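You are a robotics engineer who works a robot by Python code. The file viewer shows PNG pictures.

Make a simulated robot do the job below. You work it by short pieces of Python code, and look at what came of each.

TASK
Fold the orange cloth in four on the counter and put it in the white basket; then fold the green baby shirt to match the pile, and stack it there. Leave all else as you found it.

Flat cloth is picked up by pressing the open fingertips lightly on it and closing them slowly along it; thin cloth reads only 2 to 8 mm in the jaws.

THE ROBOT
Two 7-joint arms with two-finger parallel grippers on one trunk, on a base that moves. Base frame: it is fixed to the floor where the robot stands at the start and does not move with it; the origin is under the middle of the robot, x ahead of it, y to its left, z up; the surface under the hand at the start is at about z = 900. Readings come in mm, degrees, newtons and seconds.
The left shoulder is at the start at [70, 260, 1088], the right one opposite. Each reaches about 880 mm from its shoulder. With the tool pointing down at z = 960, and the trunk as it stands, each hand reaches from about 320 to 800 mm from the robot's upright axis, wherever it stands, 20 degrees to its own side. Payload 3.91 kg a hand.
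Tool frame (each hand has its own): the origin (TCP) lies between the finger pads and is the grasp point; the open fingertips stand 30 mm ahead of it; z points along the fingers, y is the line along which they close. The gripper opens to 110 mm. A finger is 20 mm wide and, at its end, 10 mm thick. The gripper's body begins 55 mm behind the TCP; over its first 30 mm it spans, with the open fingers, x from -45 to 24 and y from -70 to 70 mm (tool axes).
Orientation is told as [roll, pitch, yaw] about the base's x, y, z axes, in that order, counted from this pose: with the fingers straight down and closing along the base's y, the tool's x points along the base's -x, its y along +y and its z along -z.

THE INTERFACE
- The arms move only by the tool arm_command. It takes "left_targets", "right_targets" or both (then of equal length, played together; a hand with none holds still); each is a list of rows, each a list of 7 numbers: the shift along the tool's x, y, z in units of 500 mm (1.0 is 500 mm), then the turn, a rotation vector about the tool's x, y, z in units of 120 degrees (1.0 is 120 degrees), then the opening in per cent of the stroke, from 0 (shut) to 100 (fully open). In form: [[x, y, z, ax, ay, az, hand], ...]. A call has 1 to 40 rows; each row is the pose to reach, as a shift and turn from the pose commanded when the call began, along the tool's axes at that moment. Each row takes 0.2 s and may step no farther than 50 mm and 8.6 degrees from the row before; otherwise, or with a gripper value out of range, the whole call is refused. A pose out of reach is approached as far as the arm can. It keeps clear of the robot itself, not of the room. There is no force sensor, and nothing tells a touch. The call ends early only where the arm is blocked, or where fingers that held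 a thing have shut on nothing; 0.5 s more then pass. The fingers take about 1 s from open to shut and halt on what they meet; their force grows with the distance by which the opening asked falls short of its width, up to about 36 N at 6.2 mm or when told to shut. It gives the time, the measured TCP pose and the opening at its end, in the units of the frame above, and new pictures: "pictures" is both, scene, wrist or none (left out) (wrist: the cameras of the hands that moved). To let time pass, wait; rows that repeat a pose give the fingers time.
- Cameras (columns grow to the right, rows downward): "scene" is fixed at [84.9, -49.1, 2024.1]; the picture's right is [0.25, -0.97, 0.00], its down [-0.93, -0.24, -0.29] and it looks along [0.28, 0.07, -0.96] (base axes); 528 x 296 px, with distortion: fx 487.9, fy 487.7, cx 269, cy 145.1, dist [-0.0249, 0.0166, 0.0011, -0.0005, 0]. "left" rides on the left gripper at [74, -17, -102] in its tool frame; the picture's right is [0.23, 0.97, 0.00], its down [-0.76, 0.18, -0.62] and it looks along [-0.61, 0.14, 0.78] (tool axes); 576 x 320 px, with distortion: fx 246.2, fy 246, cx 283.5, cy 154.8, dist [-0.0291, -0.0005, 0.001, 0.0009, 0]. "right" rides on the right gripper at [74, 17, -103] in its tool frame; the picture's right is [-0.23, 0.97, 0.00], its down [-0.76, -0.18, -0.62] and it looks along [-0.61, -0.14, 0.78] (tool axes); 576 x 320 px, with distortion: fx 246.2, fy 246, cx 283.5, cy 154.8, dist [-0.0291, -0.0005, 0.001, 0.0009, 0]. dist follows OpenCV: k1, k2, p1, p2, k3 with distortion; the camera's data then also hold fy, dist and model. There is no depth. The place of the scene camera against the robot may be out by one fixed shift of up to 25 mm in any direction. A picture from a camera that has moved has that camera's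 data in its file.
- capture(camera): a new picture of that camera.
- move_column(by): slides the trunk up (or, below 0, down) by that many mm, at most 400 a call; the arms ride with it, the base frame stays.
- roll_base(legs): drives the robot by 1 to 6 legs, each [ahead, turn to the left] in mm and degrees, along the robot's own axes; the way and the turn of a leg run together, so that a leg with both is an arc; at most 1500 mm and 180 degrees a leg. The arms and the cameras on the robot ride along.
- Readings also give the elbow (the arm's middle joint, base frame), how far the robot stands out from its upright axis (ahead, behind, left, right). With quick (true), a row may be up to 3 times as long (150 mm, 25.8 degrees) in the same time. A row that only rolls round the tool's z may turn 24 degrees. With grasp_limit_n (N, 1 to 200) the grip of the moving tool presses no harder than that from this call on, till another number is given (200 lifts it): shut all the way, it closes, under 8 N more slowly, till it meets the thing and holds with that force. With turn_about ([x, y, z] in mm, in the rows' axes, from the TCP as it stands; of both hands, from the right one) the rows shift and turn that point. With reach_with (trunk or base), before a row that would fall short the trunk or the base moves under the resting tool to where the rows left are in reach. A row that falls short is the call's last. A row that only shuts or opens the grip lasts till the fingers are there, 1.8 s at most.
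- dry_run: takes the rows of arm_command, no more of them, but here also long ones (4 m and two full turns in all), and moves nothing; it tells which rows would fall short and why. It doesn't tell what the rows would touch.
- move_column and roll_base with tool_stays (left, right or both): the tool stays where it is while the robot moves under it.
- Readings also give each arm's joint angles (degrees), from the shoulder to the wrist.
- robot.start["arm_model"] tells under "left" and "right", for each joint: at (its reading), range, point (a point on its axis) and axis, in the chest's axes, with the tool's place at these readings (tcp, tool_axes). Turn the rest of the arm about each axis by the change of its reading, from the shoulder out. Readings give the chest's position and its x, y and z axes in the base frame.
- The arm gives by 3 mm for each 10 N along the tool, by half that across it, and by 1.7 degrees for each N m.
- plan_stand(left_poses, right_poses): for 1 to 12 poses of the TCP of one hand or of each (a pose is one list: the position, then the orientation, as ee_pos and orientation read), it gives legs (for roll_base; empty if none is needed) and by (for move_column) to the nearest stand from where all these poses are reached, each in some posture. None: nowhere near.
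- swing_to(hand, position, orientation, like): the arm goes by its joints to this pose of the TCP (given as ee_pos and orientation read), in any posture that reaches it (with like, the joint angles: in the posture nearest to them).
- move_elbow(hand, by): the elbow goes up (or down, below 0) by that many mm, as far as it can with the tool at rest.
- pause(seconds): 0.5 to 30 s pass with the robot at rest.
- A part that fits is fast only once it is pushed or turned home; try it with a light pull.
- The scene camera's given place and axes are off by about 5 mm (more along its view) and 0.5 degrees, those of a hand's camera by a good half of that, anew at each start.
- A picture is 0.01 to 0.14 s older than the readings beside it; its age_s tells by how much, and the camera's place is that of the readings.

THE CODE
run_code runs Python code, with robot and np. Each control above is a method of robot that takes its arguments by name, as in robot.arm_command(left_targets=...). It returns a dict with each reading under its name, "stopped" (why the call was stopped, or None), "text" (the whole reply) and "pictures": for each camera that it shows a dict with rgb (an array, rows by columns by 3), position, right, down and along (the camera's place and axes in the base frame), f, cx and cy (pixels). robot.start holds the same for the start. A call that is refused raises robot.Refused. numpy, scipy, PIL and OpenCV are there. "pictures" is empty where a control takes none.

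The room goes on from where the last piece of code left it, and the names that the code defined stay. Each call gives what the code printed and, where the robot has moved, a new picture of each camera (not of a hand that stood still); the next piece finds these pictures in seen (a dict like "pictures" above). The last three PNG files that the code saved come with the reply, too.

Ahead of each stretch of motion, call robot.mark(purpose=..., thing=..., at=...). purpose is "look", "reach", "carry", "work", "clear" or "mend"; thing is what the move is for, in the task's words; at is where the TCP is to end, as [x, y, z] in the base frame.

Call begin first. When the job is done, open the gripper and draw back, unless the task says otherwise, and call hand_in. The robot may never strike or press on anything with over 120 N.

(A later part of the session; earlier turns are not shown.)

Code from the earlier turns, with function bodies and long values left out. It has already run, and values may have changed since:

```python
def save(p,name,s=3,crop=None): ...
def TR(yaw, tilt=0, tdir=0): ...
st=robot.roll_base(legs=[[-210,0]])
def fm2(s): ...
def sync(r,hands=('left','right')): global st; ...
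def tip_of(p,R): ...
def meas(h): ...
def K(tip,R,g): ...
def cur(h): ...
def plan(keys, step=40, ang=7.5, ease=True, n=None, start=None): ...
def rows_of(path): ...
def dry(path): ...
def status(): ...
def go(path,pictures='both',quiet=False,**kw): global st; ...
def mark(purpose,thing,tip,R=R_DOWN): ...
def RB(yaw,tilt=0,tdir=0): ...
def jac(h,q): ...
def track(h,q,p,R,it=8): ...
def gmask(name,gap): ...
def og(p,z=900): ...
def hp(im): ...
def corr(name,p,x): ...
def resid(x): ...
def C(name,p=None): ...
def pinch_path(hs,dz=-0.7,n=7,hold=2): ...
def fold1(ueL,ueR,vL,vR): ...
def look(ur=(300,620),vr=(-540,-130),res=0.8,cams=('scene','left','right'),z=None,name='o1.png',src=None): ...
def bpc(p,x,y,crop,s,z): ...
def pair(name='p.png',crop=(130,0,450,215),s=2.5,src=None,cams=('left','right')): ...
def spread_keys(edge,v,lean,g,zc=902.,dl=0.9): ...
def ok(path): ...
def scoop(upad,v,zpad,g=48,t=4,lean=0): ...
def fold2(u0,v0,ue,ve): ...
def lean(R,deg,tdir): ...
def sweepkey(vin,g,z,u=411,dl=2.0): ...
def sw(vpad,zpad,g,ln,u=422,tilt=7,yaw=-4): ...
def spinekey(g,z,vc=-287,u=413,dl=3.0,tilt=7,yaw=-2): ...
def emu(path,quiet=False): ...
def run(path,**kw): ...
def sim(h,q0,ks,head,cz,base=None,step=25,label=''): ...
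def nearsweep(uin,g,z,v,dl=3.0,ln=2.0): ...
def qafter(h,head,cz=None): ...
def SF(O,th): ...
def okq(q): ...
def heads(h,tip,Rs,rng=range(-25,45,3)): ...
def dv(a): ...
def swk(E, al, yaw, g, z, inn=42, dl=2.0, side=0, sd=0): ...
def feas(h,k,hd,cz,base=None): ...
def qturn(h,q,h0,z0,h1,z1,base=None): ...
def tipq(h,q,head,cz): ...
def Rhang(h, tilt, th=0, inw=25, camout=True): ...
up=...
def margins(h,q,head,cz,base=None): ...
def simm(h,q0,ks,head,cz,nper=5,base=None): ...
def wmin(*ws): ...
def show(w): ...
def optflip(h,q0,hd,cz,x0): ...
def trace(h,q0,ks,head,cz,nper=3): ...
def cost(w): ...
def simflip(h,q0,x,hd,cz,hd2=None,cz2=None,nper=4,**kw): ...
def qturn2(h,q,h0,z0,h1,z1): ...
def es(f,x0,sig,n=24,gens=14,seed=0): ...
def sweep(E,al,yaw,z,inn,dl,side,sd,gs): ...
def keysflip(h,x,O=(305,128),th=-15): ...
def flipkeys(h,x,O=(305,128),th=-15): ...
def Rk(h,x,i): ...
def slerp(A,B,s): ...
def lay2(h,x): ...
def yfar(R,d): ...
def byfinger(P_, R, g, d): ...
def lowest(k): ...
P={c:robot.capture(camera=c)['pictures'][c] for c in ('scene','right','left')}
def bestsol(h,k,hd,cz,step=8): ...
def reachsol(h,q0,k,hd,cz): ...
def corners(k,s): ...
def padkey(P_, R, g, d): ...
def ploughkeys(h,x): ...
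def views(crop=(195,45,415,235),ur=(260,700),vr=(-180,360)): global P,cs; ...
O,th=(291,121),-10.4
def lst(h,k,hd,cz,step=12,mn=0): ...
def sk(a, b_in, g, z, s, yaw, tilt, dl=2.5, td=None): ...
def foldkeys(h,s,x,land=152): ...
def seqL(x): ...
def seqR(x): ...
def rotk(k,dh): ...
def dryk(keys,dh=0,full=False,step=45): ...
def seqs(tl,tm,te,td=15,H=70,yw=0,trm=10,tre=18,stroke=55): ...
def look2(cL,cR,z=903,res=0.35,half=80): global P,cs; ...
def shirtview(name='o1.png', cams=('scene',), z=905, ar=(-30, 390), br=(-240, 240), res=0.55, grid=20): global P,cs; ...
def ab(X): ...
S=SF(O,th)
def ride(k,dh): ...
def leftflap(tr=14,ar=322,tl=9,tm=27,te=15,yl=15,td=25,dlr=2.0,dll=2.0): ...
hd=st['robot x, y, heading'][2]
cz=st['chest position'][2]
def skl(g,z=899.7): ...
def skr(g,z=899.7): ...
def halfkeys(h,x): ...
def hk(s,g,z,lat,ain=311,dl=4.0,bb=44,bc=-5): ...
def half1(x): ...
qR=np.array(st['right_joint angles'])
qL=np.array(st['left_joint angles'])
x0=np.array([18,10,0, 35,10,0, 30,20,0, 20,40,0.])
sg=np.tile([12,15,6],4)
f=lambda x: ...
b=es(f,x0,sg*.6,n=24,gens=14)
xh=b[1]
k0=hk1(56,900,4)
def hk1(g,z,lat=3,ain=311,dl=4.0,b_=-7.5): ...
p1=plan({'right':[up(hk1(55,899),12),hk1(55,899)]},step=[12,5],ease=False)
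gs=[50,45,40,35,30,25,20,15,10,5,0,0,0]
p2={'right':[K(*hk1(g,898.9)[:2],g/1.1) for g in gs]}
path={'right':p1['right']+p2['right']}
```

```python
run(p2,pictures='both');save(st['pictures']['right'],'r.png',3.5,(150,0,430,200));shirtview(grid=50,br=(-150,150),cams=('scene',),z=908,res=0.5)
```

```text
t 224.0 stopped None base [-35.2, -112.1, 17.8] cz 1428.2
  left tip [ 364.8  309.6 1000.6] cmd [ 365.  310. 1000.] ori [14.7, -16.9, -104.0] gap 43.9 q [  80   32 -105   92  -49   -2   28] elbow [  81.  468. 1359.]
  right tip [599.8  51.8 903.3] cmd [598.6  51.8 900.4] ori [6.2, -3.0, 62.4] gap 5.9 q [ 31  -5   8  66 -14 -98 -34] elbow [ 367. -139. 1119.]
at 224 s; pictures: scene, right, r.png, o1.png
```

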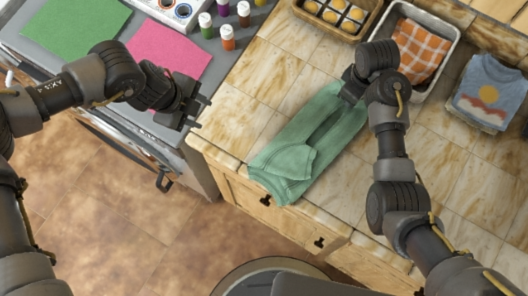

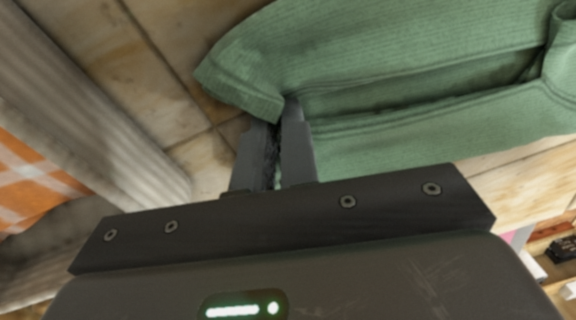

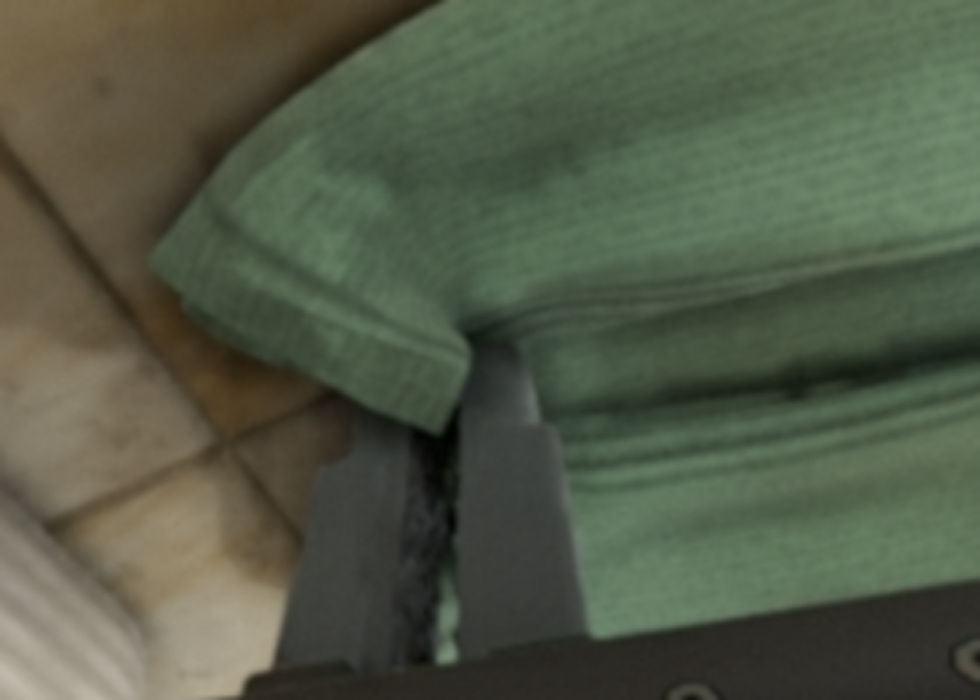

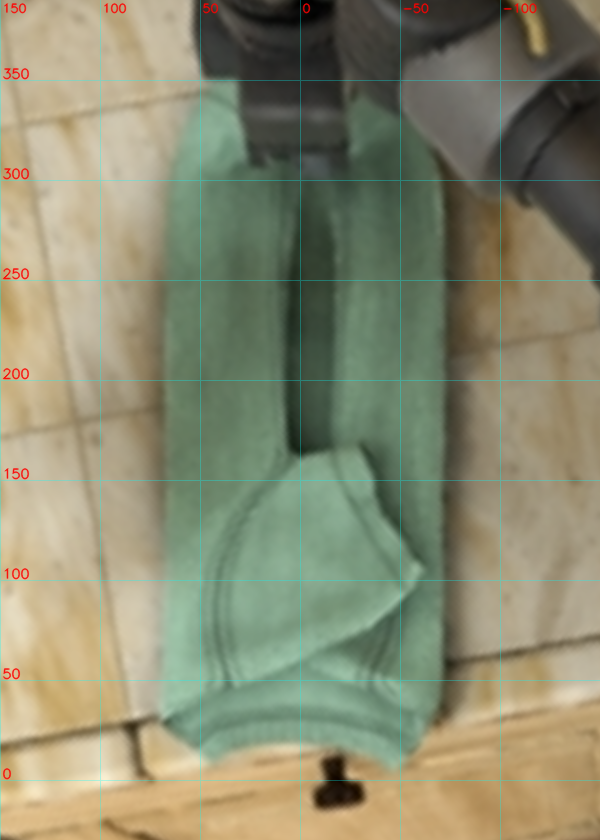

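```python
def RH(t,d,y=0): return TR(th+90+y,t,th+d)
kr=[K(S(292,-7,948),RH(20,20),0),K(S(205,-5,996),RH(42,22),0),K(S(135,-4,978),RH(40,25),0),K(S(82,-3,938),RH(30,28),0)]
trace('right',np.array(st['right_joint angles']),kr,hd,cz)
path=plan({'right':kr[:3]},step=18,ang=5);emu(path);dry(path)
mark('work','green baby shirt',kr[-1][0],kr[-1][1])
run(path,pictures='both');shirtview(grid=50,br=(-150,150),cams=('scene',),z=908,res=0.5);save(np.hstack([P[c]['rgb'] for c in ('left','right')]),'p.png',1.5)
```

```text
right [576.  56. 948.] [ 21.   6. -23.  92. -10. -96. -13.] elbow [ 354. -220. 1085.] cam:4 J2:7 err:15 J6:17
   right [491.  74. 996.] [  35.   20.  -71.  109.   -9. -104.   31.] elbow [ 444. -249. 1136.] cam:-2 J6:11 err:15 J2:18
   right [422.  88. 978.] [  35.   15.  -78.  110.  -10. -107.   39.] elbow [ 425. -224. 1125.] cam:-4 J6:8 err:15 J2:28
   right [370.  98. 938.] [  27.   11.  -73.  106.   -7. -103.   32.] elbow [ 374. -224. 1094.] cam:-4 J6:9 err:15 J2:22
right OK elbow v min -262.0 end [ 425. -224. 1126.] wrist v min -32.0 cab 176.0 cnt 111.0 err 0.0 margin 8.0 q end [  35.   16.  -79.  110.   -9. -107.   39.]
dry 17 rows: every row is in reach
t 227.8 stopped None base [-35.2, -112.1, 17.8] cz 1428.2
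  left tip [ 365.1  309.8 1000.3] cmd [ 365.  310. 1000.] ori [14.6, -17.0, -104.0] gap 43.9 q [  80   32 -105   92  -49   -2   28] elbow [  81.  468. 1359.]
  right tip [422.2  87.8 977.9] cmd [422.2  87.8 978. ] ori [-37.5, -15.5, 67.9] gap 5.0 q [  35   15  -78  110  -11 -107   40] elbow [ 423. -224. 1125.]
at 228 s; pictures: scene, right, o1.png, p.png
```

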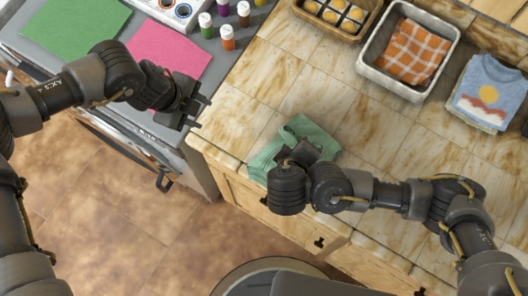

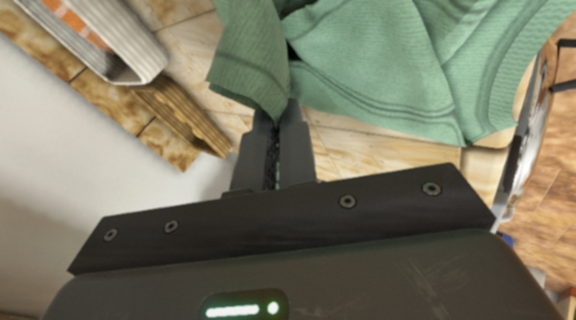

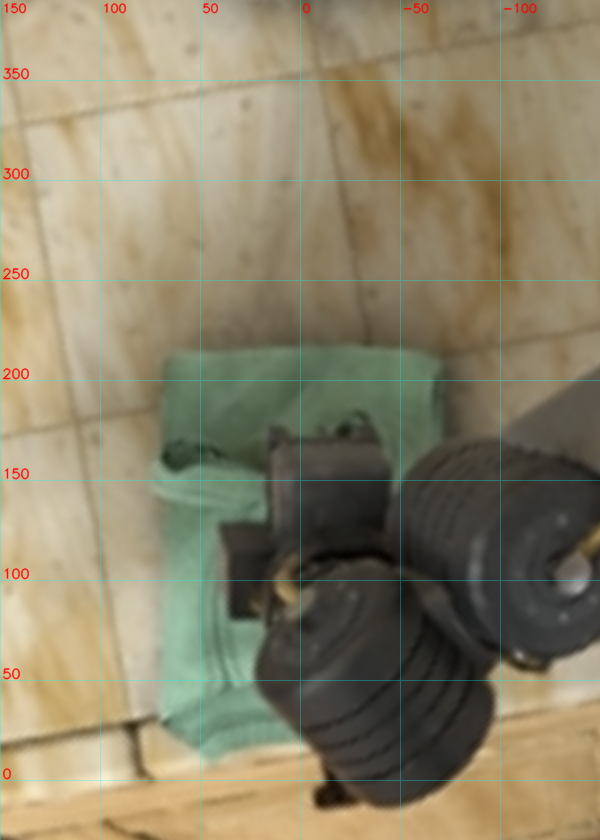

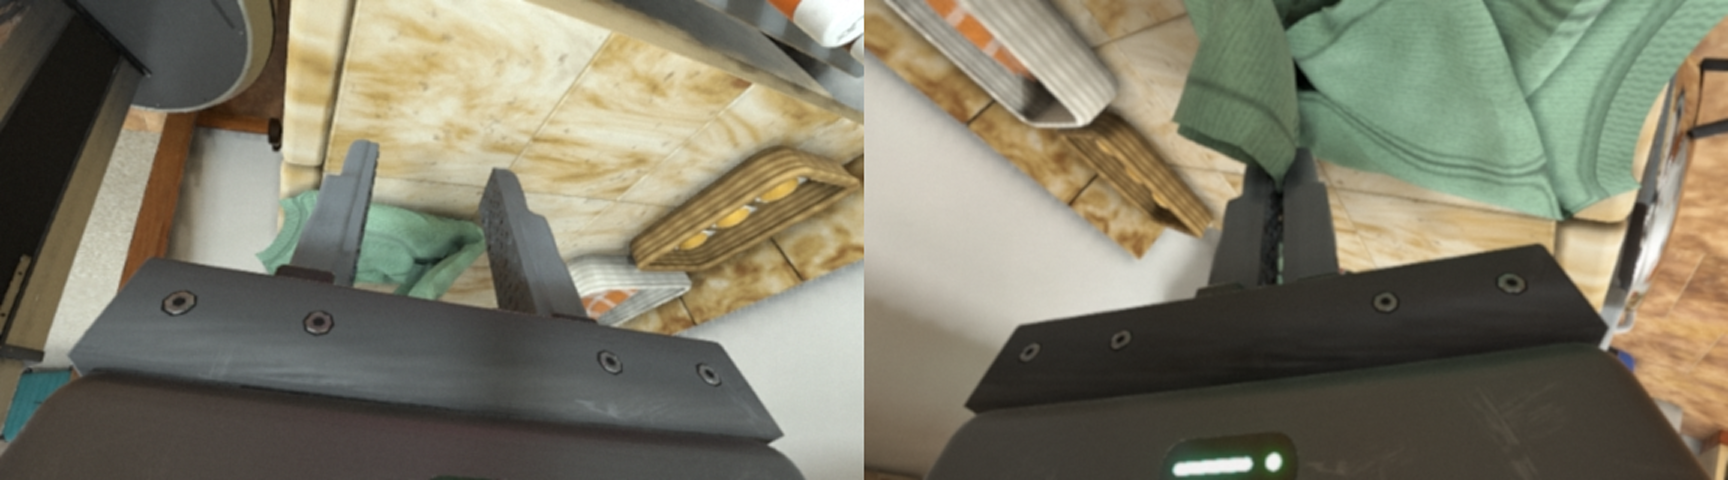

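```python
kr=[K(S(100,-3,962),RH(36,30),0),K(S(70,-2,936),RH(30,34),0)]
trace('right',np.array(st['right_joint angles']),kr,hd,cz)
path=plan({'right':kr},step=14,ang=5);emu(path);dry(path)
run(path,pictures='both');shirtview(grid=50,br=(-150,150),ar=(-50,280),cams=('scene',),z=912,res=0.4);save(np.hstack([P[c]['rgb'] for c in ('left','right')]),'p.png',1.5)
```

```text
right [388.  95. 962.] [  32.   14.  -78.  110.   -9. -104.   40.] elbow [ 405. -224. 1112.] cam:-3 J6:8 err:15 J2:26
   right [359. 101. 936.] [  26.   12.  -74.  107.   -8. -100.   36.] elbow [ 375. -228. 1094.] cam:-2 J6:11 err:15 J2:23
right OK elbow v min -228.0 end [ 375. -228. 1095.] wrist v min -11.0 cab 250.0 cnt 120.0 err 0.0 margin 9.0 q end [  26.   12.  -74.  107.   -8. -100.   36.]
dry 8 rows: every row is in reach
t 230.5 stopped None base [-35.2, -112.1, 17.8] cz 1428.2
  left tip [ 365.1  309.9 1000.2] cmd [ 365.  310. 1000.] ori [14.6, -17.0, -104.0] gap 43.9 q [  80   32 -105   92  -49   -2   28] elbow [  81.  468. 1359.]
  right tip [358.8 102.  936.4] cmd [358.6 101.5 936. ] ori [-25.8, -16.3, 66.2] gap 4.6 q [  27   12  -74  107   -8 -100   36] elbow [ 376. -227. 1095.]
at 230 s; pictures: scene, right, o1.png, p.png
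```

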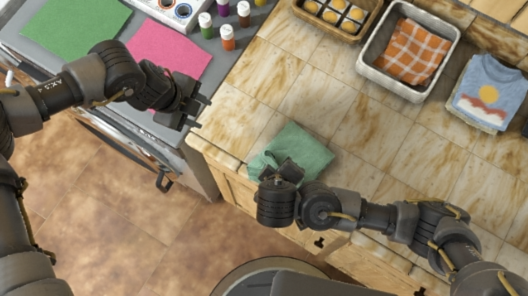

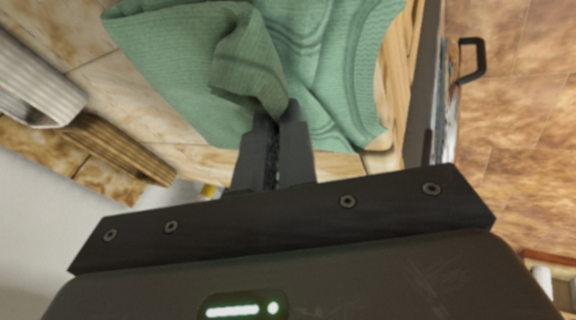

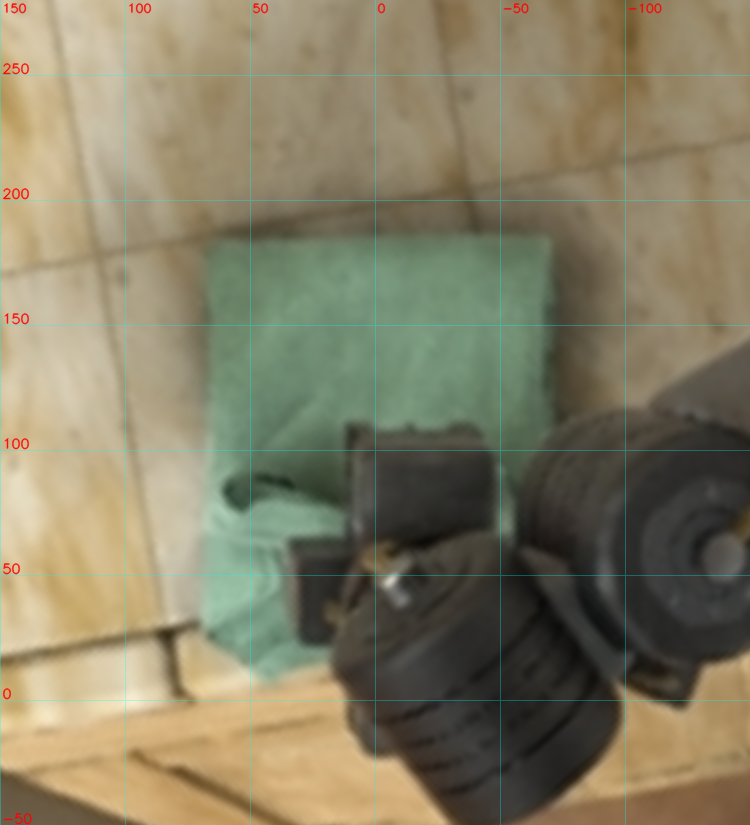

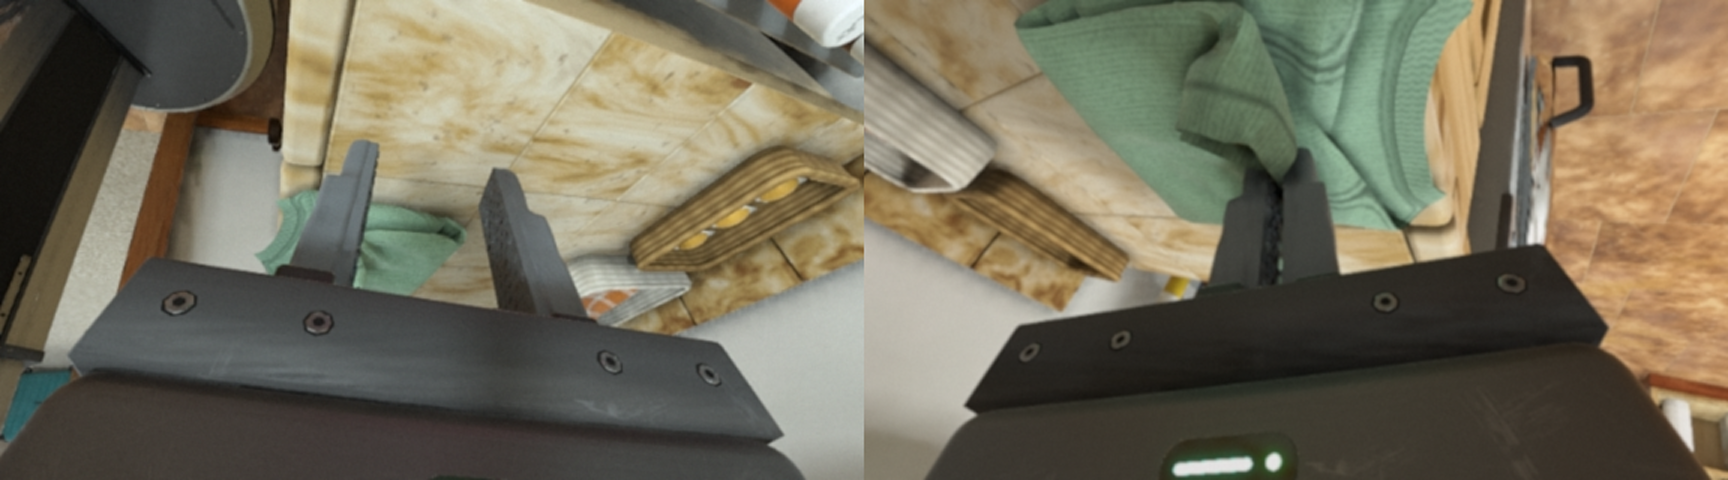

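```python
k1,zn=padkey(S(66,-2,926),RH(22,52),56,0);print(zn)
trace('right',np.array(st['right_joint angles']),[k1],hd,cz)
path=plan({'right':[k1]},n=5,ease=False);emu(path);dry(path)
mark('clear','green baby shirt',k1[0],k1[1])
run(path,pictures='both');shirtview(grid=50,br=(-150,150),ar=(-50,280),cams=('scene',),z=915,res=0.4);save(np.hstack([P[c]['rgb'] for c in ('left','right')]),'p.png',1.5)
```

```text
910.7783640340355
   right [328. 108. 922.] [ 15.   8. -60. 107.  -6. -95.  22.] elbow [ 314. -248. 1066.] cam:2 err:15 J6:15 cnt:17
right OK elbow v min -248.0 end [ 314. -248. 1067.] wrist v min -19.0 cab 313.0 cnt 92.0 err 0.0 margin 16.0 q end [ 15.   8. -60. 107.  -6. -95.  23.]
dry 5 rows: every row is in reach
t 232.2 stopped None base [-35.2, -112.1, 17.8] cz 1428.2
  left tip [ 365.   309.8 1000.3] cmd [ 365.  310. 1000.] ori [14.7, -17.0, -104.0] gap 43.9 q [  80   32 -105   92  -49   -2   28] elbow [  81.  468. 1359.]
  right tip [328.2 107.8 922.4] cmd [328.1 108.1 922.5] ori [-13.9, -17.1, 64.8] gap 55.4 q [ 15   8 -60 107  -6 -94  22] elbow [ 313. -248. 1067.]
at 232 s; pictures: scene, right, o1.png, p.png
```

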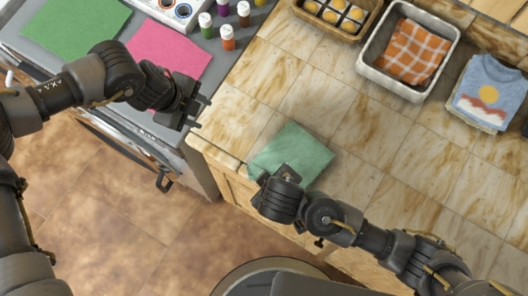

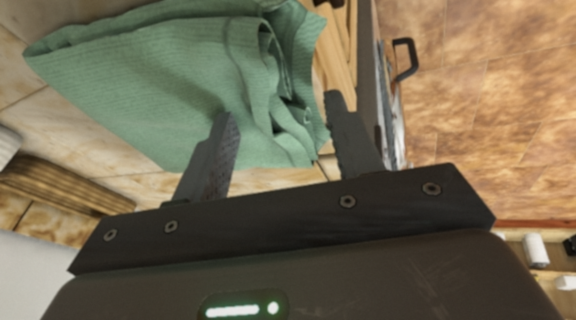

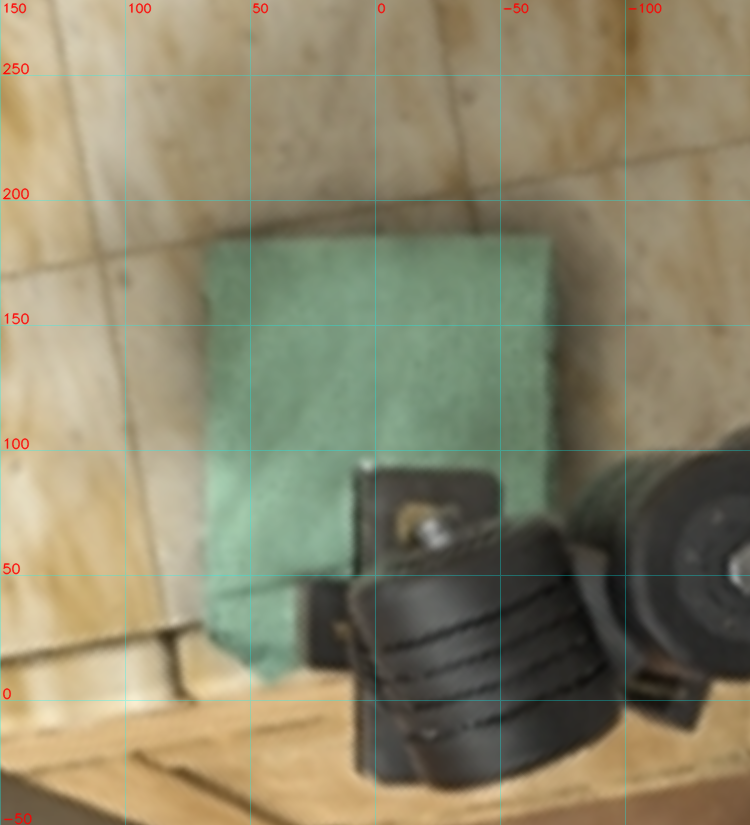

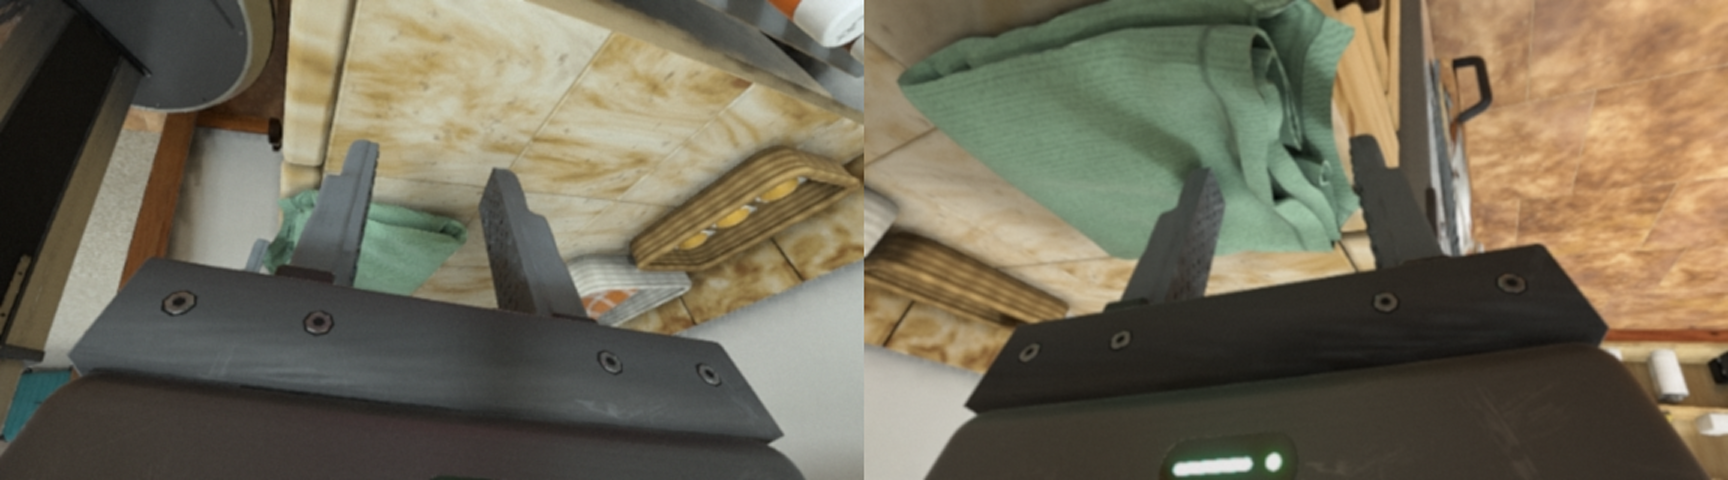

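```python
def spk(g,z,lat=8,ain=143,dl=8.0,b_=-2):
    g=max(g,10);ang=min(9,np.degrees(dl/(g+10)))
    zc=z+(g+10)/2*np.sin(np.radians(ang))+10*np.sin(np.radians(abs(lat)))
    return K(S(ain+g/2,b_,zc),lean(TR(th+90,lat,th+90),ang,th+180),g/1.1)
qR=np.array(st['right_joint angles'])
for lat in (4,8,13):
    ks=[K(S(60,-2,950),RH(22,52),51),K(S(165,-2,945),RH(14,70),51),spk(56,899,lat),spk(10,899,lat)]
    print(lat,dryk({'right':ks},step=20));q=trace('right',qR,ks,hd,cz)
def carry(x):
    R=lambda i:TR(90+x[3*i+2],x[3*i],x[3*i+1])
    return [K((450,85,975),R(0),0),K((520,20,1085),R(1),0),K((700,-170,1105),R(2),0),K((825,-232,1085),R(3),0),K((745,-232,962),R(4),0)]
x0=np.array([25,20,-8, 50,20,-5, 55,10,0, 58,0,0, 50,0,0.]);sg=np.array([15,25,10, 15,25,10, 15,20,10, 10,6,4, 10,6,4.])
f=lambda x:2*cost(simm('right',q,carry(x),hd,cz,4)[1])+np.sum(((x-x0)/sg)**2)
b=es(f,x0,sg*.6,n=28,gens=14);xc=b[1];print(round(b[0]),xc.round());trace('right',q,carry(xc),hd,cz);
```

```text
4 ok
   right [349. 103. 950.] [ 13.   7. -53. 111.  -7. -99.  16.] elbow [ 305. -248. 1063.] cam:3 err:15 cnt:16 J6:16
   right [452.  84. 945.] [   9.   -6.  -18.  103.   -6. -100.  -21.] elbow [ 251. -200. 1061.] cam:2 J2:4 cnt:15 J6:15
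   right [458.  83. 904.] [  15.  -12.   -7.   87.   -5. -104.  -30.] elbow [ 262. -153. 1078.] cam:-2 J2:-2 J6:11 err:15
   right [435.  87. 901.] [  13.  -13.   -7.   88.   -5. -105.  -29.] elbow [ 248. -151. 1077.] cam:-3 J2:-3 J6:10 err:15
8 ok
   right [349. 103. 950.] [ 13.   7. -53. 111.  -7. -99.  16.] elbow [ 305. -248. 1063.] cam:3 err:15 cnt:16 J6:16
   right [452.  84. 945.] [   9.   -6.  -18.  103.   -6. -100.  -21.] elbow [ 251. -200. 1061.] cam:2 J2:4 cnt:15 J6:15
   right [458.  83. 904.] [  13.  -13.   -4.   90.   -5. -102.  -32.] elbow [ 248. -155. 1075.] J2:-3 cam:-0 J6:13 err:15
   right [435.  87. 902.] [  11.  -14.   -4.   91.   -5. -103.  -32.] elbow [ 233. -153. 1074.] J2:-4 cam:-1 J6:12 err:15
13 ok
   right [349. 103. 950.] [ 13.   7. -53. 111.  -7. -99.  16.] elbow [ 305. -248. 1063.] cam:3 err:15 cnt:16 J6:16
   right [452.  84. 945.] [   9.   -6.  -18.  103.   -6. -100.  -21.] elbow [ 251. -200. 1061.] cam:2 J2:4 cnt:15 J6:15
   right [458.  83. 905.] [ 10. -15.   0.  93.  -6. -99. -36.] elbow [ 228. -154. 1073.] J2:-5 cam:2 err:15 J6:15
   right [435.  87. 903.] [  9. -17.  -0.  94.  -6. -99. -36.] elbow [ 213. -153. 1073.] J2:-7 cam:3 err:15 J6:16
33 [45. 29. -4. 43. 46. -2. 45. 15.  2. 54. -6.  3. 53.  2.  4.]
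   right [450.  85. 975.] [ 47.  23. -97. 113.   1. -94.  42.] elbow [ 489. -241. 1181.] J2:-4 cam:5 cnt:15 err:15
   right [ 520.   20. 1085.] [  9.  16. -32. 132.  37. -92. -52.] elbow [ 325. -312. 1068.] cam:9 J4:10 err:15 cnt:17
   right [ 700. -170. 1105.] [  12.   17.    0.  121.   51.  -91. -105.] elbow [ 351. -320. 1078.] cam:8 J4:10 cab:13 err:15
   right [ 825. -232. 1085.] [  20.   13.   10.   97.   40.  -65. -113.] elbow [ 384. -278. 1093.] cab:12 err:15 cnt:20 J2:23
   right [ 745. -232.  962.] [  5.  -0.  27.  99.  10. -51. -98.] elbow [ 264. -265. 1053.] J2:10 cnt:14 err:15 cab:20
at 232 s; pictures: scene
```

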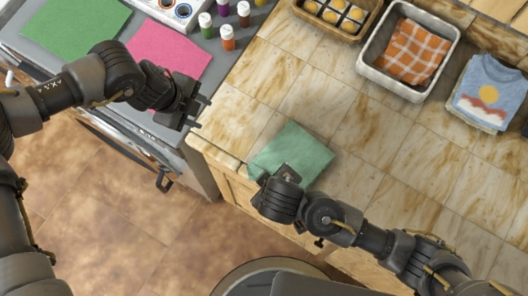

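```python
def spk(g,z,lat=4,ain=143,dl=4.5,b_=-2,cap=4.5):
    # z is the height of the inner finger
    g=max(g,10);ang=min(cap,np.degrees(dl/(g+10)))
    zc=z-(g+10)/2*np.sin(np.radians(ang))+10*np.sin(np.radians(abs(lat)))
    return K(S(ain+g/2,b_,zc),lean(TR(th+90,lat,th+90),ang,th+180),g/1.1)
ks=[K(S(46,-2,946),RH(24,50),51),K(S(110,-2,952),RH(19,52),51),K(S(168,-2,940),RH(10,55),51)]
q=trace('right',qR,ks+[spk(56,906),spk(10,906)],hd,cz)
path=plan({'right':ks},step=24,ang=6);print([round(lowest(k)) for k in path['right']])
mark('reach','green baby shirt',spk(56,906)[0],spk(56,906)[1])
run(path,pictures='both');shirtview(grid=20,br=(-100,100),ar=(-20,230),cams=('scene','right'),z=915,res=0.4)
```

```text
right [335. 106. 946.] [ 17.   9. -61. 111.  -7. -98.  24.] elbow [ 325. -246. 1070.] cam:4 err:15 cnt:17 J6:17
   right [398.  94. 952.] [ 10.   4. -39. 109.  -6. -99.   0.] elbow [ 283. -241. 1059.] cam:3 J2:14 cnt:15 err:15
   right [455.  84. 940.] [  12.   -4.  -22.  100.   -5. -103.  -18.] elbow [ 273. -196. 1066.] cam:-1 J2:6 J6:12 err:15
   right [458.  83. 904.] [  14.  -10.  -11.   89.   -5. -103.  -27.] elbow [ 265. -163. 1075.] cam:-1 J2:0 J6:12 err:15
   right [435.  87. 906.] [  13.  -10.  -13.   91.   -5. -104.  -25.] elbow [ 252. -165. 1072.] cam:-2 J2:-0 J6:11 err:15
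[921, 934, 938, 941, 942, 941, 937, 935]
DRY: right hand would fall short: row 6, 7, 8 (row 6: the arm would meet the robot's body; short by 5.0 mm and 1.0 degrees; another posture of the arm reaches the last pose; with reach_with the robot looks for a place from which the rows are in reach)
Traceback (most recent call last):
  File "code149", line 10, in <module>
    run(path,pictures='both');shirtview(grid=20,br=(-100,100),ar=(-20,230),cams=('scene','right'),z=915,res=0.4)
    ~~~^^^^^^^^^^^^^^^^^^^^^^
  File "code63", line 20, in run
    if not ok(path): raise RuntimeError('dry run failed')
                     ^^^^^^^^^^^^^^^^^^^^^^^^^^^^^^^^^^^^
RuntimeError: dry run failed
at 232 s; pictures: scene
```

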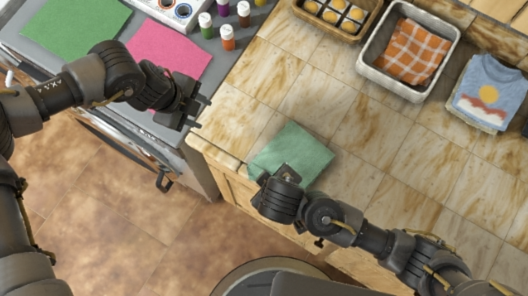

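```python
ks=[K(S(46,-2,946),RH(24,50),51),K(S(110,-2,950),RH(21,55),51),K(S(168,-2,938),RH(15,68),51)]
print(dryk({'right':ks+[spk(56,906,7),spk(10,906,7)]},step=12))
q=trace('right',qR,ks+[spk(56,906,7),spk(10,906,7)],hd,cz)
path=plan({'right':ks},step=24,ang=6);print([round(lowest(k)) for k in path['right']])
run(path,pictures='both');shirtview(grid=20,br=(-100,100),ar=(-20,230),cams=('scene','right'),z=915,res=0.4)
```

```text
ok
   right [335. 106. 946.] [ 17.   9. -61. 111.  -7. -98.  24.] elbow [ 325. -246. 1070.] cam:4 err:15 cnt:17 J6:17
   right [398.  94. 950.] [ 10.   5. -40. 110.  -6. -96.   1.] elbow [ 283. -250. 1058.] cam:4 cnt:15 J2:15 err:15
   right [455.  84. 938.] [  9.  -5. -18. 103.  -7. -98. -20.] elbow [ 251. -206. 1060.] cam:4 J2:5 cnt:15 err:15
   right [458.  83. 905.] [  13.  -11.   -8.   91.   -6. -101.  -28.] elbow [ 254. -165. 1072.] J2:-1 cam:1 J6:14 err:15
   right [435.  87. 906.] [  11.  -11.  -11.   93.   -6. -102.  -26.] elbow [ 241. -168. 1070.] J2:-1 cam:-0 J6:13 err:15
[922, 934, 937, 939, 940, 938, 934, 932]
t 234.4 stopped None base [-35.2, -112.1, 17.8] cz 1428.2
  left tip [ 365.1  309.8 1000.3] cmd [ 365.  310. 1000.] ori [14.6, -17.0, -104.0] gap 43.9 q [  80   32 -105   92  -49   -2   28] elbow [  81.  468. 1359.]
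  right tip [454.8  83.4 938.3] cmd [455.   83.8 938. ] ori [-5.6, -13.9, 63.3] gap 55.4 q [  9  -5 -18 103  -6 -98 -20] elbow [ 250. -206. 1061.]
at 234 s; pictures: scene, right, o1.png
```

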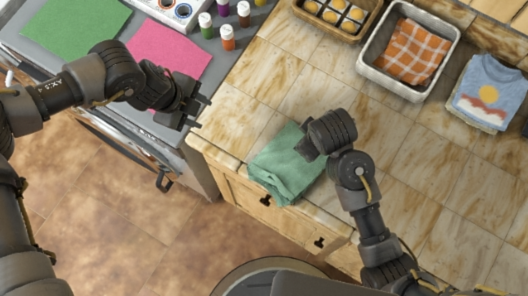

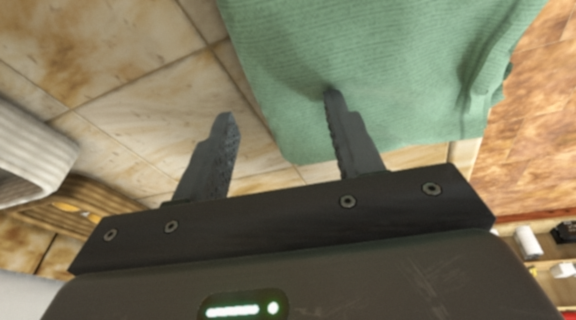

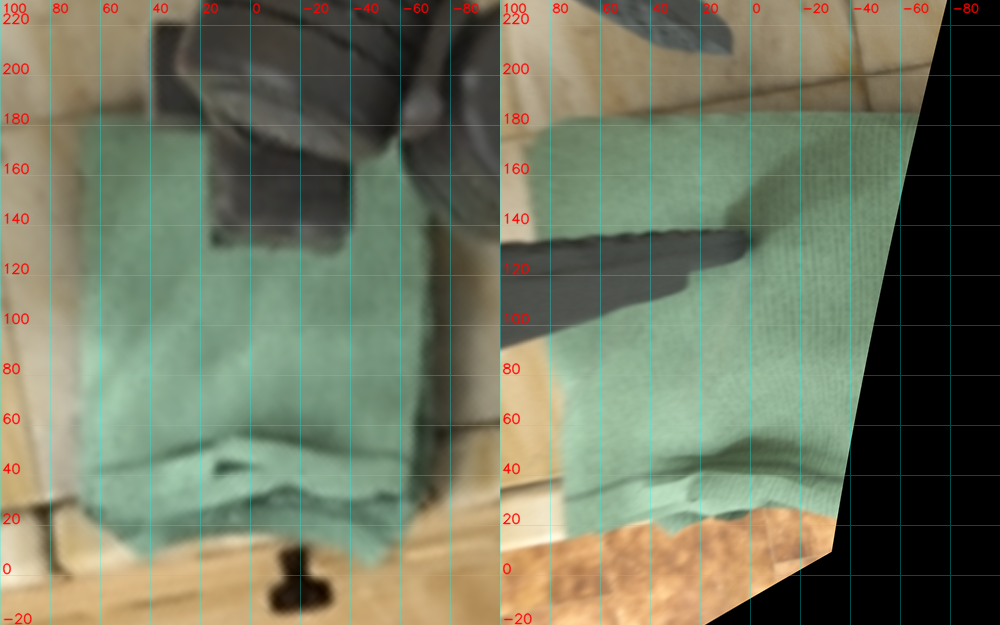

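```python
k0=spk(56,906.5,7,ain=141)
p1=plan({'right':[K(k0[0]+[0,0,14],slerp(cur('right')[1],k0[1],.75),51),k0]},step=[10,5],ease=False)
run(p1,pictures='wrist');save(st['pictures']['right'],'r.png',3.5,(150,0,430,200))
```

```text
t 236.2 stopped None base [-35.2, -112.1, 17.8] cz 1427.8
  left tip [ 365.   309.6 1000.3] cmd [ 365.  310. 1000.] ori [14.7, -16.9, -104.0] gap 43.9 q [  80   32 -105   92  -49   -2   28] elbow [  81.  468. 1359.]
  right tip [455.7  83.7 907.7] cmd [456.   83.6 905.5] ori [4.2, -7.1, 62.1] gap 55.4 q [  13  -10  -12   91    4 -102  -35] elbow [ 257. -169. 1072.]
at 236 s; pictures: scene, right, r.png
```

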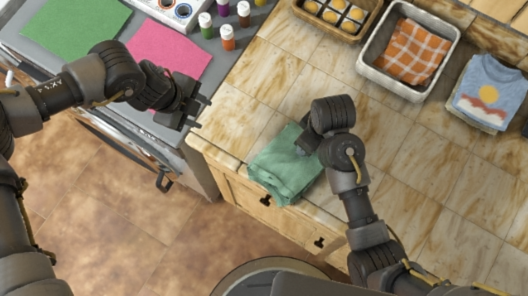

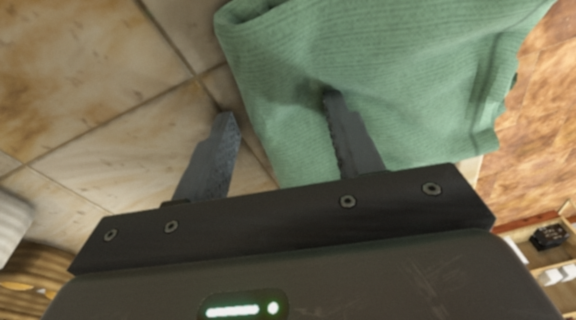

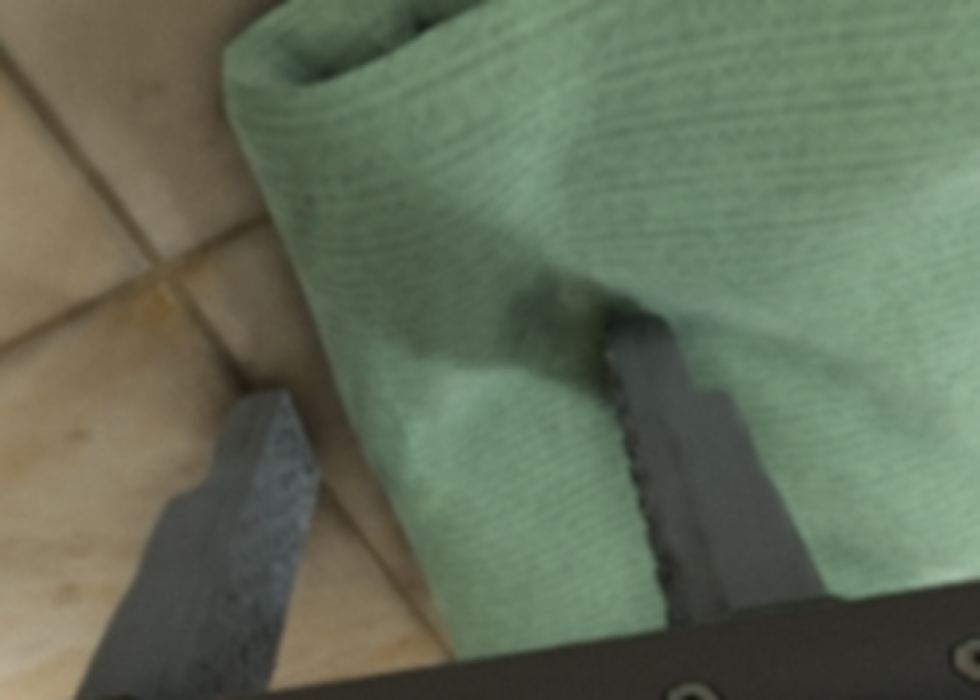

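```python
gs=[51,46,41,36,31,26,21,16,11,5,0,0,0]
p2={'right':[K(*spk(g,906.3,7,ain=141,cap=5.5)[:2],g/1.1) for g in gs]}
emu(p2);run(p2,pictures='both');save(st['pictures']['right'],'r.png',3.5,(150,0,430,200));shirtview(grid=20,br=(-100,100),ar=(-20,230),cams=('scene',),z=915,res=0.4)
```

```text
right OK elbow v min -170.0 end [ 245. -170. 1070.] wrist v min 4.0 cab 238.0 cnt 102.0 err 0.0 margin 12.0 q end [  11.  -10.  -14.   93.    5. -103.  -34.]
t 239.6 stopped None base [-35.2, -112.1, 17.8] cz 1426.9
  left tip [ 364.8  309.6 1000.5] cmd [ 365.  310. 1000.] ori [14.7, -16.9, -104.0] gap 43.9 q [  80   32 -105   92  -49   -2   28] elbow [  81.  468. 1358.]
  right tip [434.2  88.  909.2] cmd [433.3  87.8 906.6] ori [5.4, -7.3, 61.9] gap 7.3 q [  12   -8  -20   93   19 -103  -42] elbow [ 256. -176. 1069.]
at 240 s; pictures: scene, right, r.png, o1.png
```

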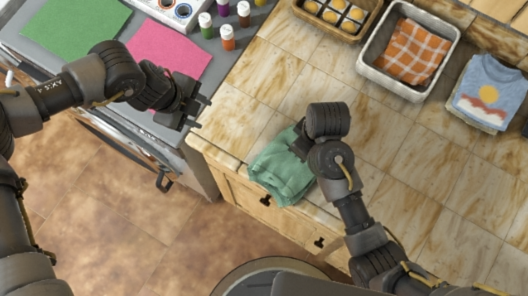

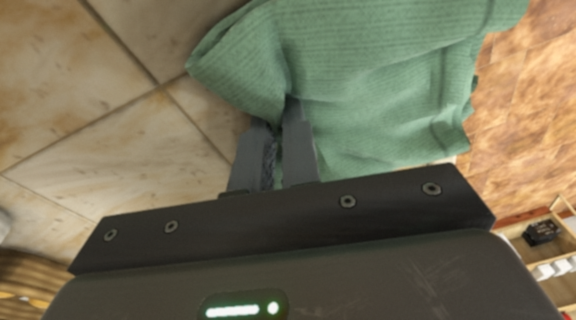

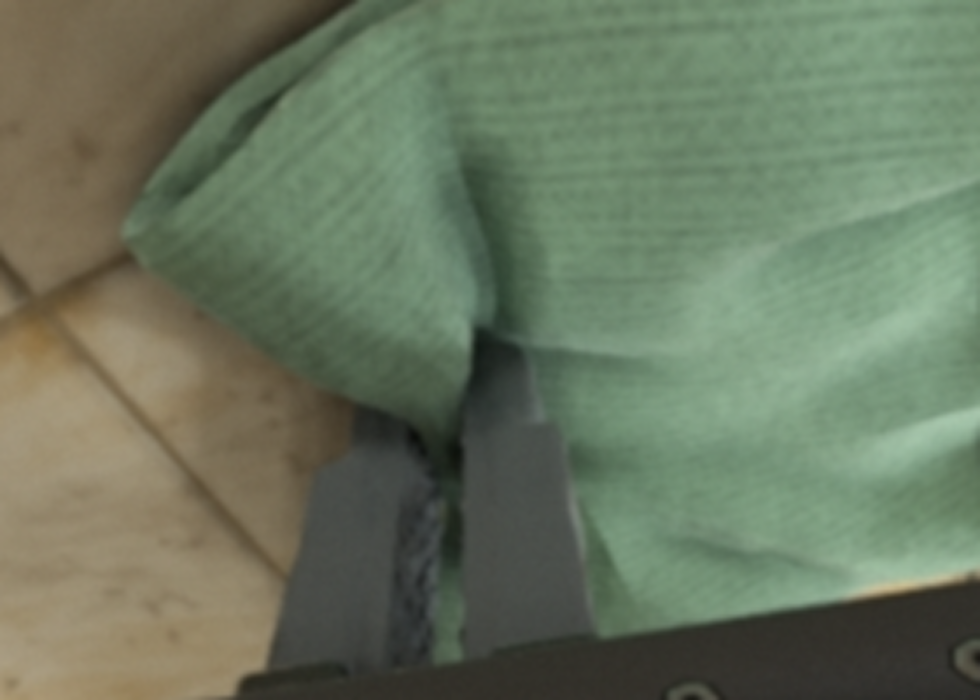

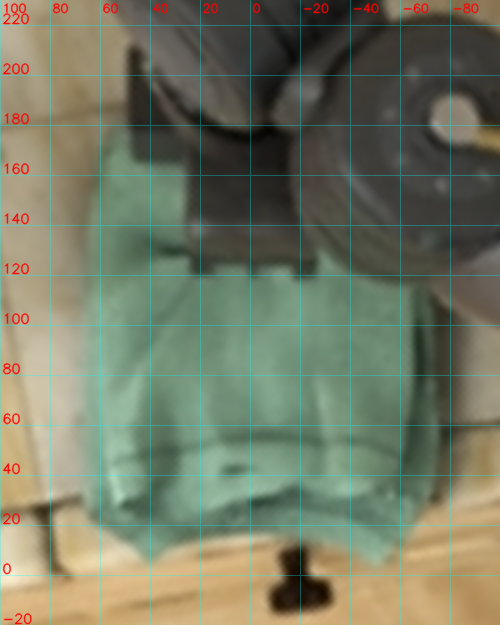

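```python
qR=np.array(st['right_joint angles']);cz=st['chest position'][2]
def RC(tilt,yaw=0,lat=7): return lean(TR(90+yaw,lat,90+yaw),tilt,yaw)
def carry(x):
    R=lambda i:RC(x[3*i],x[3*i+1],x[3*i+2])
    return [K((432,82,965),R(0),0),K((470,35,1055),R(1),0),K((590,-130,1095),R(2),0),K((735,-228,1100),R(3),0)]
x0=np.array([22,-5,12, 42,0,14, 50,3,12, 52,0,7.]);sg=np.array([12,10,8, 12,15,10, 12,15,8, 8,3,2.])
f=lambda x:3*cost(simm('right',qR,carry(x),hd,cz,4)[1])+np.sum(((x-x0)/sg)**2)
b=es(f,x0,sg*.6,n=32,gens=16);xc=b[1];print(round(b[0]),xc.round());q=trace('right',qR,carry(xc),hd,cz)
trace('right',q,[K((825,-232,1085),RC(55),0),K((745,-232,962),RC(45),0)],hd,cz)
path=plan({'right':carry(xc)},step=[16,22,28,26],ang=6);emu(path);dry(path)
```

```text
43 [41.  3. 18. 26. 19. 19. 35.  7. 13. 50. -2.  7.]
   right [432.  82. 965.] [  50.   22. -106.  113.   14.  -94.   24.] elbow [ 493. -228. 1188.] cam:1 J2:5 J3:14 J6:14
   right [ 470.   35. 1055.] [  10.   11.  -34.  129.   39. -102.  -78.] elbow [ 312. -283. 1063.] cam:8 J6:13 J4:13 err:15
   right [ 590. -130. 1095.] [   6.   26.  -16.  135.   47. -104.  -87.] elbow [ 350. -384. 1089.] J4:7 J6:11 err:15 wall:15
   right [ 735. -228. 1100.] [  17.    2.   20.  117.   55.  -79. -137.] elbow [ 336. -231. 1076.] J4:8 J2:12 J6:13 cab:15
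   right [ 825. -232. 1085.] [  39.  -11.   59.  100.   11.  -65. -139.] elbow [ 382. -110. 1144.] J2:1 cab:14 err:15 cnt:21
   right [ 745. -232.  962.] [  31.  -18.   67.   99.    6.  -62. -138.] elbow [ 322. -103. 1118.] J2:-5 err:15 cab:21 cnt:29
right OK elbow v min -402.0 end [ 341. -218. 1080.] wrist v min -248.0 cab 84.0 cnt 85.0 err 0.0 margin 7.0 q end [  19.    1.   21.  116.   62.  -79. -145.]
dry 29 rows: every row is in reach
at 240 s; pictures: scene
```

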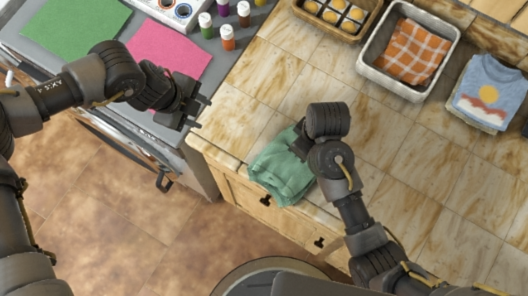

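```python
def travel(h,q0,ks,hd,cz):
    q=np.array(q0,float);T=0;W_=[]
    for k in ks:
        q1,w=simm(h,q,[k],hd,cz,4);T+=np.linalg.norm((q1-q)*np.array([1,1,1,1,.6,.6,.4]));q=q1;W_.append(w)
    return T,wmin(*W_)
def carry(x):
    R=lambda i:RC(x[3*i],x[3*i+1],x[3*i+2])
    return [K((440+x[18],80+x[19],965),R(0),0),K((490+x[20],30+x[21],1055),R(1),0),K((610+x[22],-140,1090),R(2),0),K((735,-228,1098),R(3),0),K((825,-232,1082),R(4),0),K((745,-232,962),R(5),0)]
x0=np.array([18,-5,14, 38,0,16, 46,3,10, 52,0,4, 52,0,3, 42,0,3, 0,0,0,0,0.]);sg=np.array([12,10,8, 12,15,10, 12,15,8, 10,5,4, 8,2,3, 10,2,3, 15,15,30,30,30.])
def f(x):
    T,w=travel('right',qR,carry(x),hd,cz);return 3*cost(w)+np.sum(((x-x0)/sg)**2)+T/3
b=es(f,x0,sg*.5,n=32,gens=20);xc=b[1];print(round(b[0]),xc.round());q=trace('right',qR,carry(xc),hd,cz)
path=plan({'right':carry(xc)},step=[16,22,28,28,28,28],ang=6);emu(path);dry({'right':path['right'][:40]})
```

```text
93 [24.  7. 24. 30. 10. 23. 40.  3.  9. 53. -0.  3. 58.  0.  3. 46.  1.  3. 11. -4.  3.  2. 30.]
   right [451.  76. 965.] [  0.   3. -27. 115.  11. -81. -52.] elbow [ 233. -276. 1049.] cam:0 J2:3 J6:13 err:15
   right [ 493.   32. 1055.] [  3.   3. -18. 129.  10. -94. -62.] elbow [ 252. -268. 1051.] cam:9 J2:13 J4:13 cnt:15
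   right [ 640. -140. 1090.] [  5.  14.   2. 129.  16. -95. -76.] elbow [ 309. -332. 1064.] cam:9 J4:11 cnt:14 J2:14
   right [ 735. -228. 1098.] [  4.  20.  10. 118.  18. -76. -78.] elbow [ 325. -367. 1075.] J4:14 err:15 cam:16 cnt:16
   right [ 825. -232. 1082.] [ 13.  15.  20. 100.   3. -60. -80.] elbow [ 359. -314. 1081.] err:15 cnt:18 cab:18 wall:23
   right [ 745. -232.  962.] [  4.   9.  21.  99.   2. -60. -78.] elbow [ 289. -317. 1058.] cnt:15 err:15 J2:19 cab:24
right OK elbow v min -348.0 end [ 282. -275. 1056.] wrist v min -248.0 cab 93.0 cnt 81.0 err 0.0 margin 12.0 q end [  7.   3.  28.  99.   4. -60. -90.]
dry 35 rows: every row is in reach
at 240 s; pictures: scene
```

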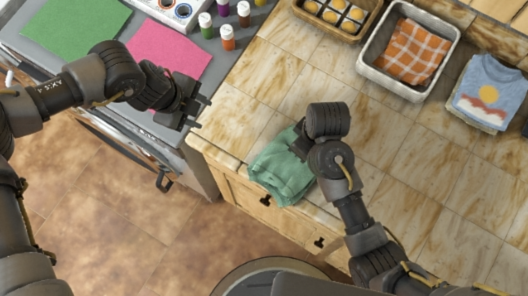

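```python
ks=carry(xc);ks[2]=K((610,-165,1095),ks[2][1],0);ks[3]=K((715,-230,1102),ks[3][1],0)
path=plan({'right':ks[:4]},step=[15,21,28,26],ang=5.5);emu(path)
mark('carry','green baby shirt',ks[5][0],ks[5][1])
run(path,pictures='both');P=st['pictures']
save(P['scene'],'s.png',5,(348,0,528,190));save(np.hstack([robot.capture(camera='left')['pictures']['left']['rgb'],P['right']['rgb']]),'p.png',1.5)
```

```text
right OK elbow v min -399.0 end [ 326. -399. 1084.] wrist v min -257.0 cab 105.0 cnt 81.0 err 0.0 margin 7.0 q end [  1.  24.   4. 122.  25. -78. -77.]
t 245.8 stopped None base [-35.2, -112.1, 17.8] cz 1427.3
  left tip [ 365.2  309.6 1000.3] cmd [ 365.  310. 1000.] ori [14.6, -16.9, -104.0] gap 43.9 q [  80   32 -105   92  -49   -2   28] elbow [  81.  468. 1358.]
  right tip [ 714.9 -230.5 1102.5] cmd [ 715. -230. 1102.] ori [-53.3, -1.6, 74.9] gap 6.3 q [  1  25   4 123  24 -78 -76] elbow [ 325. -400. 1085.]
at 246 s; pictures: scene, right, s.png, p.png
```

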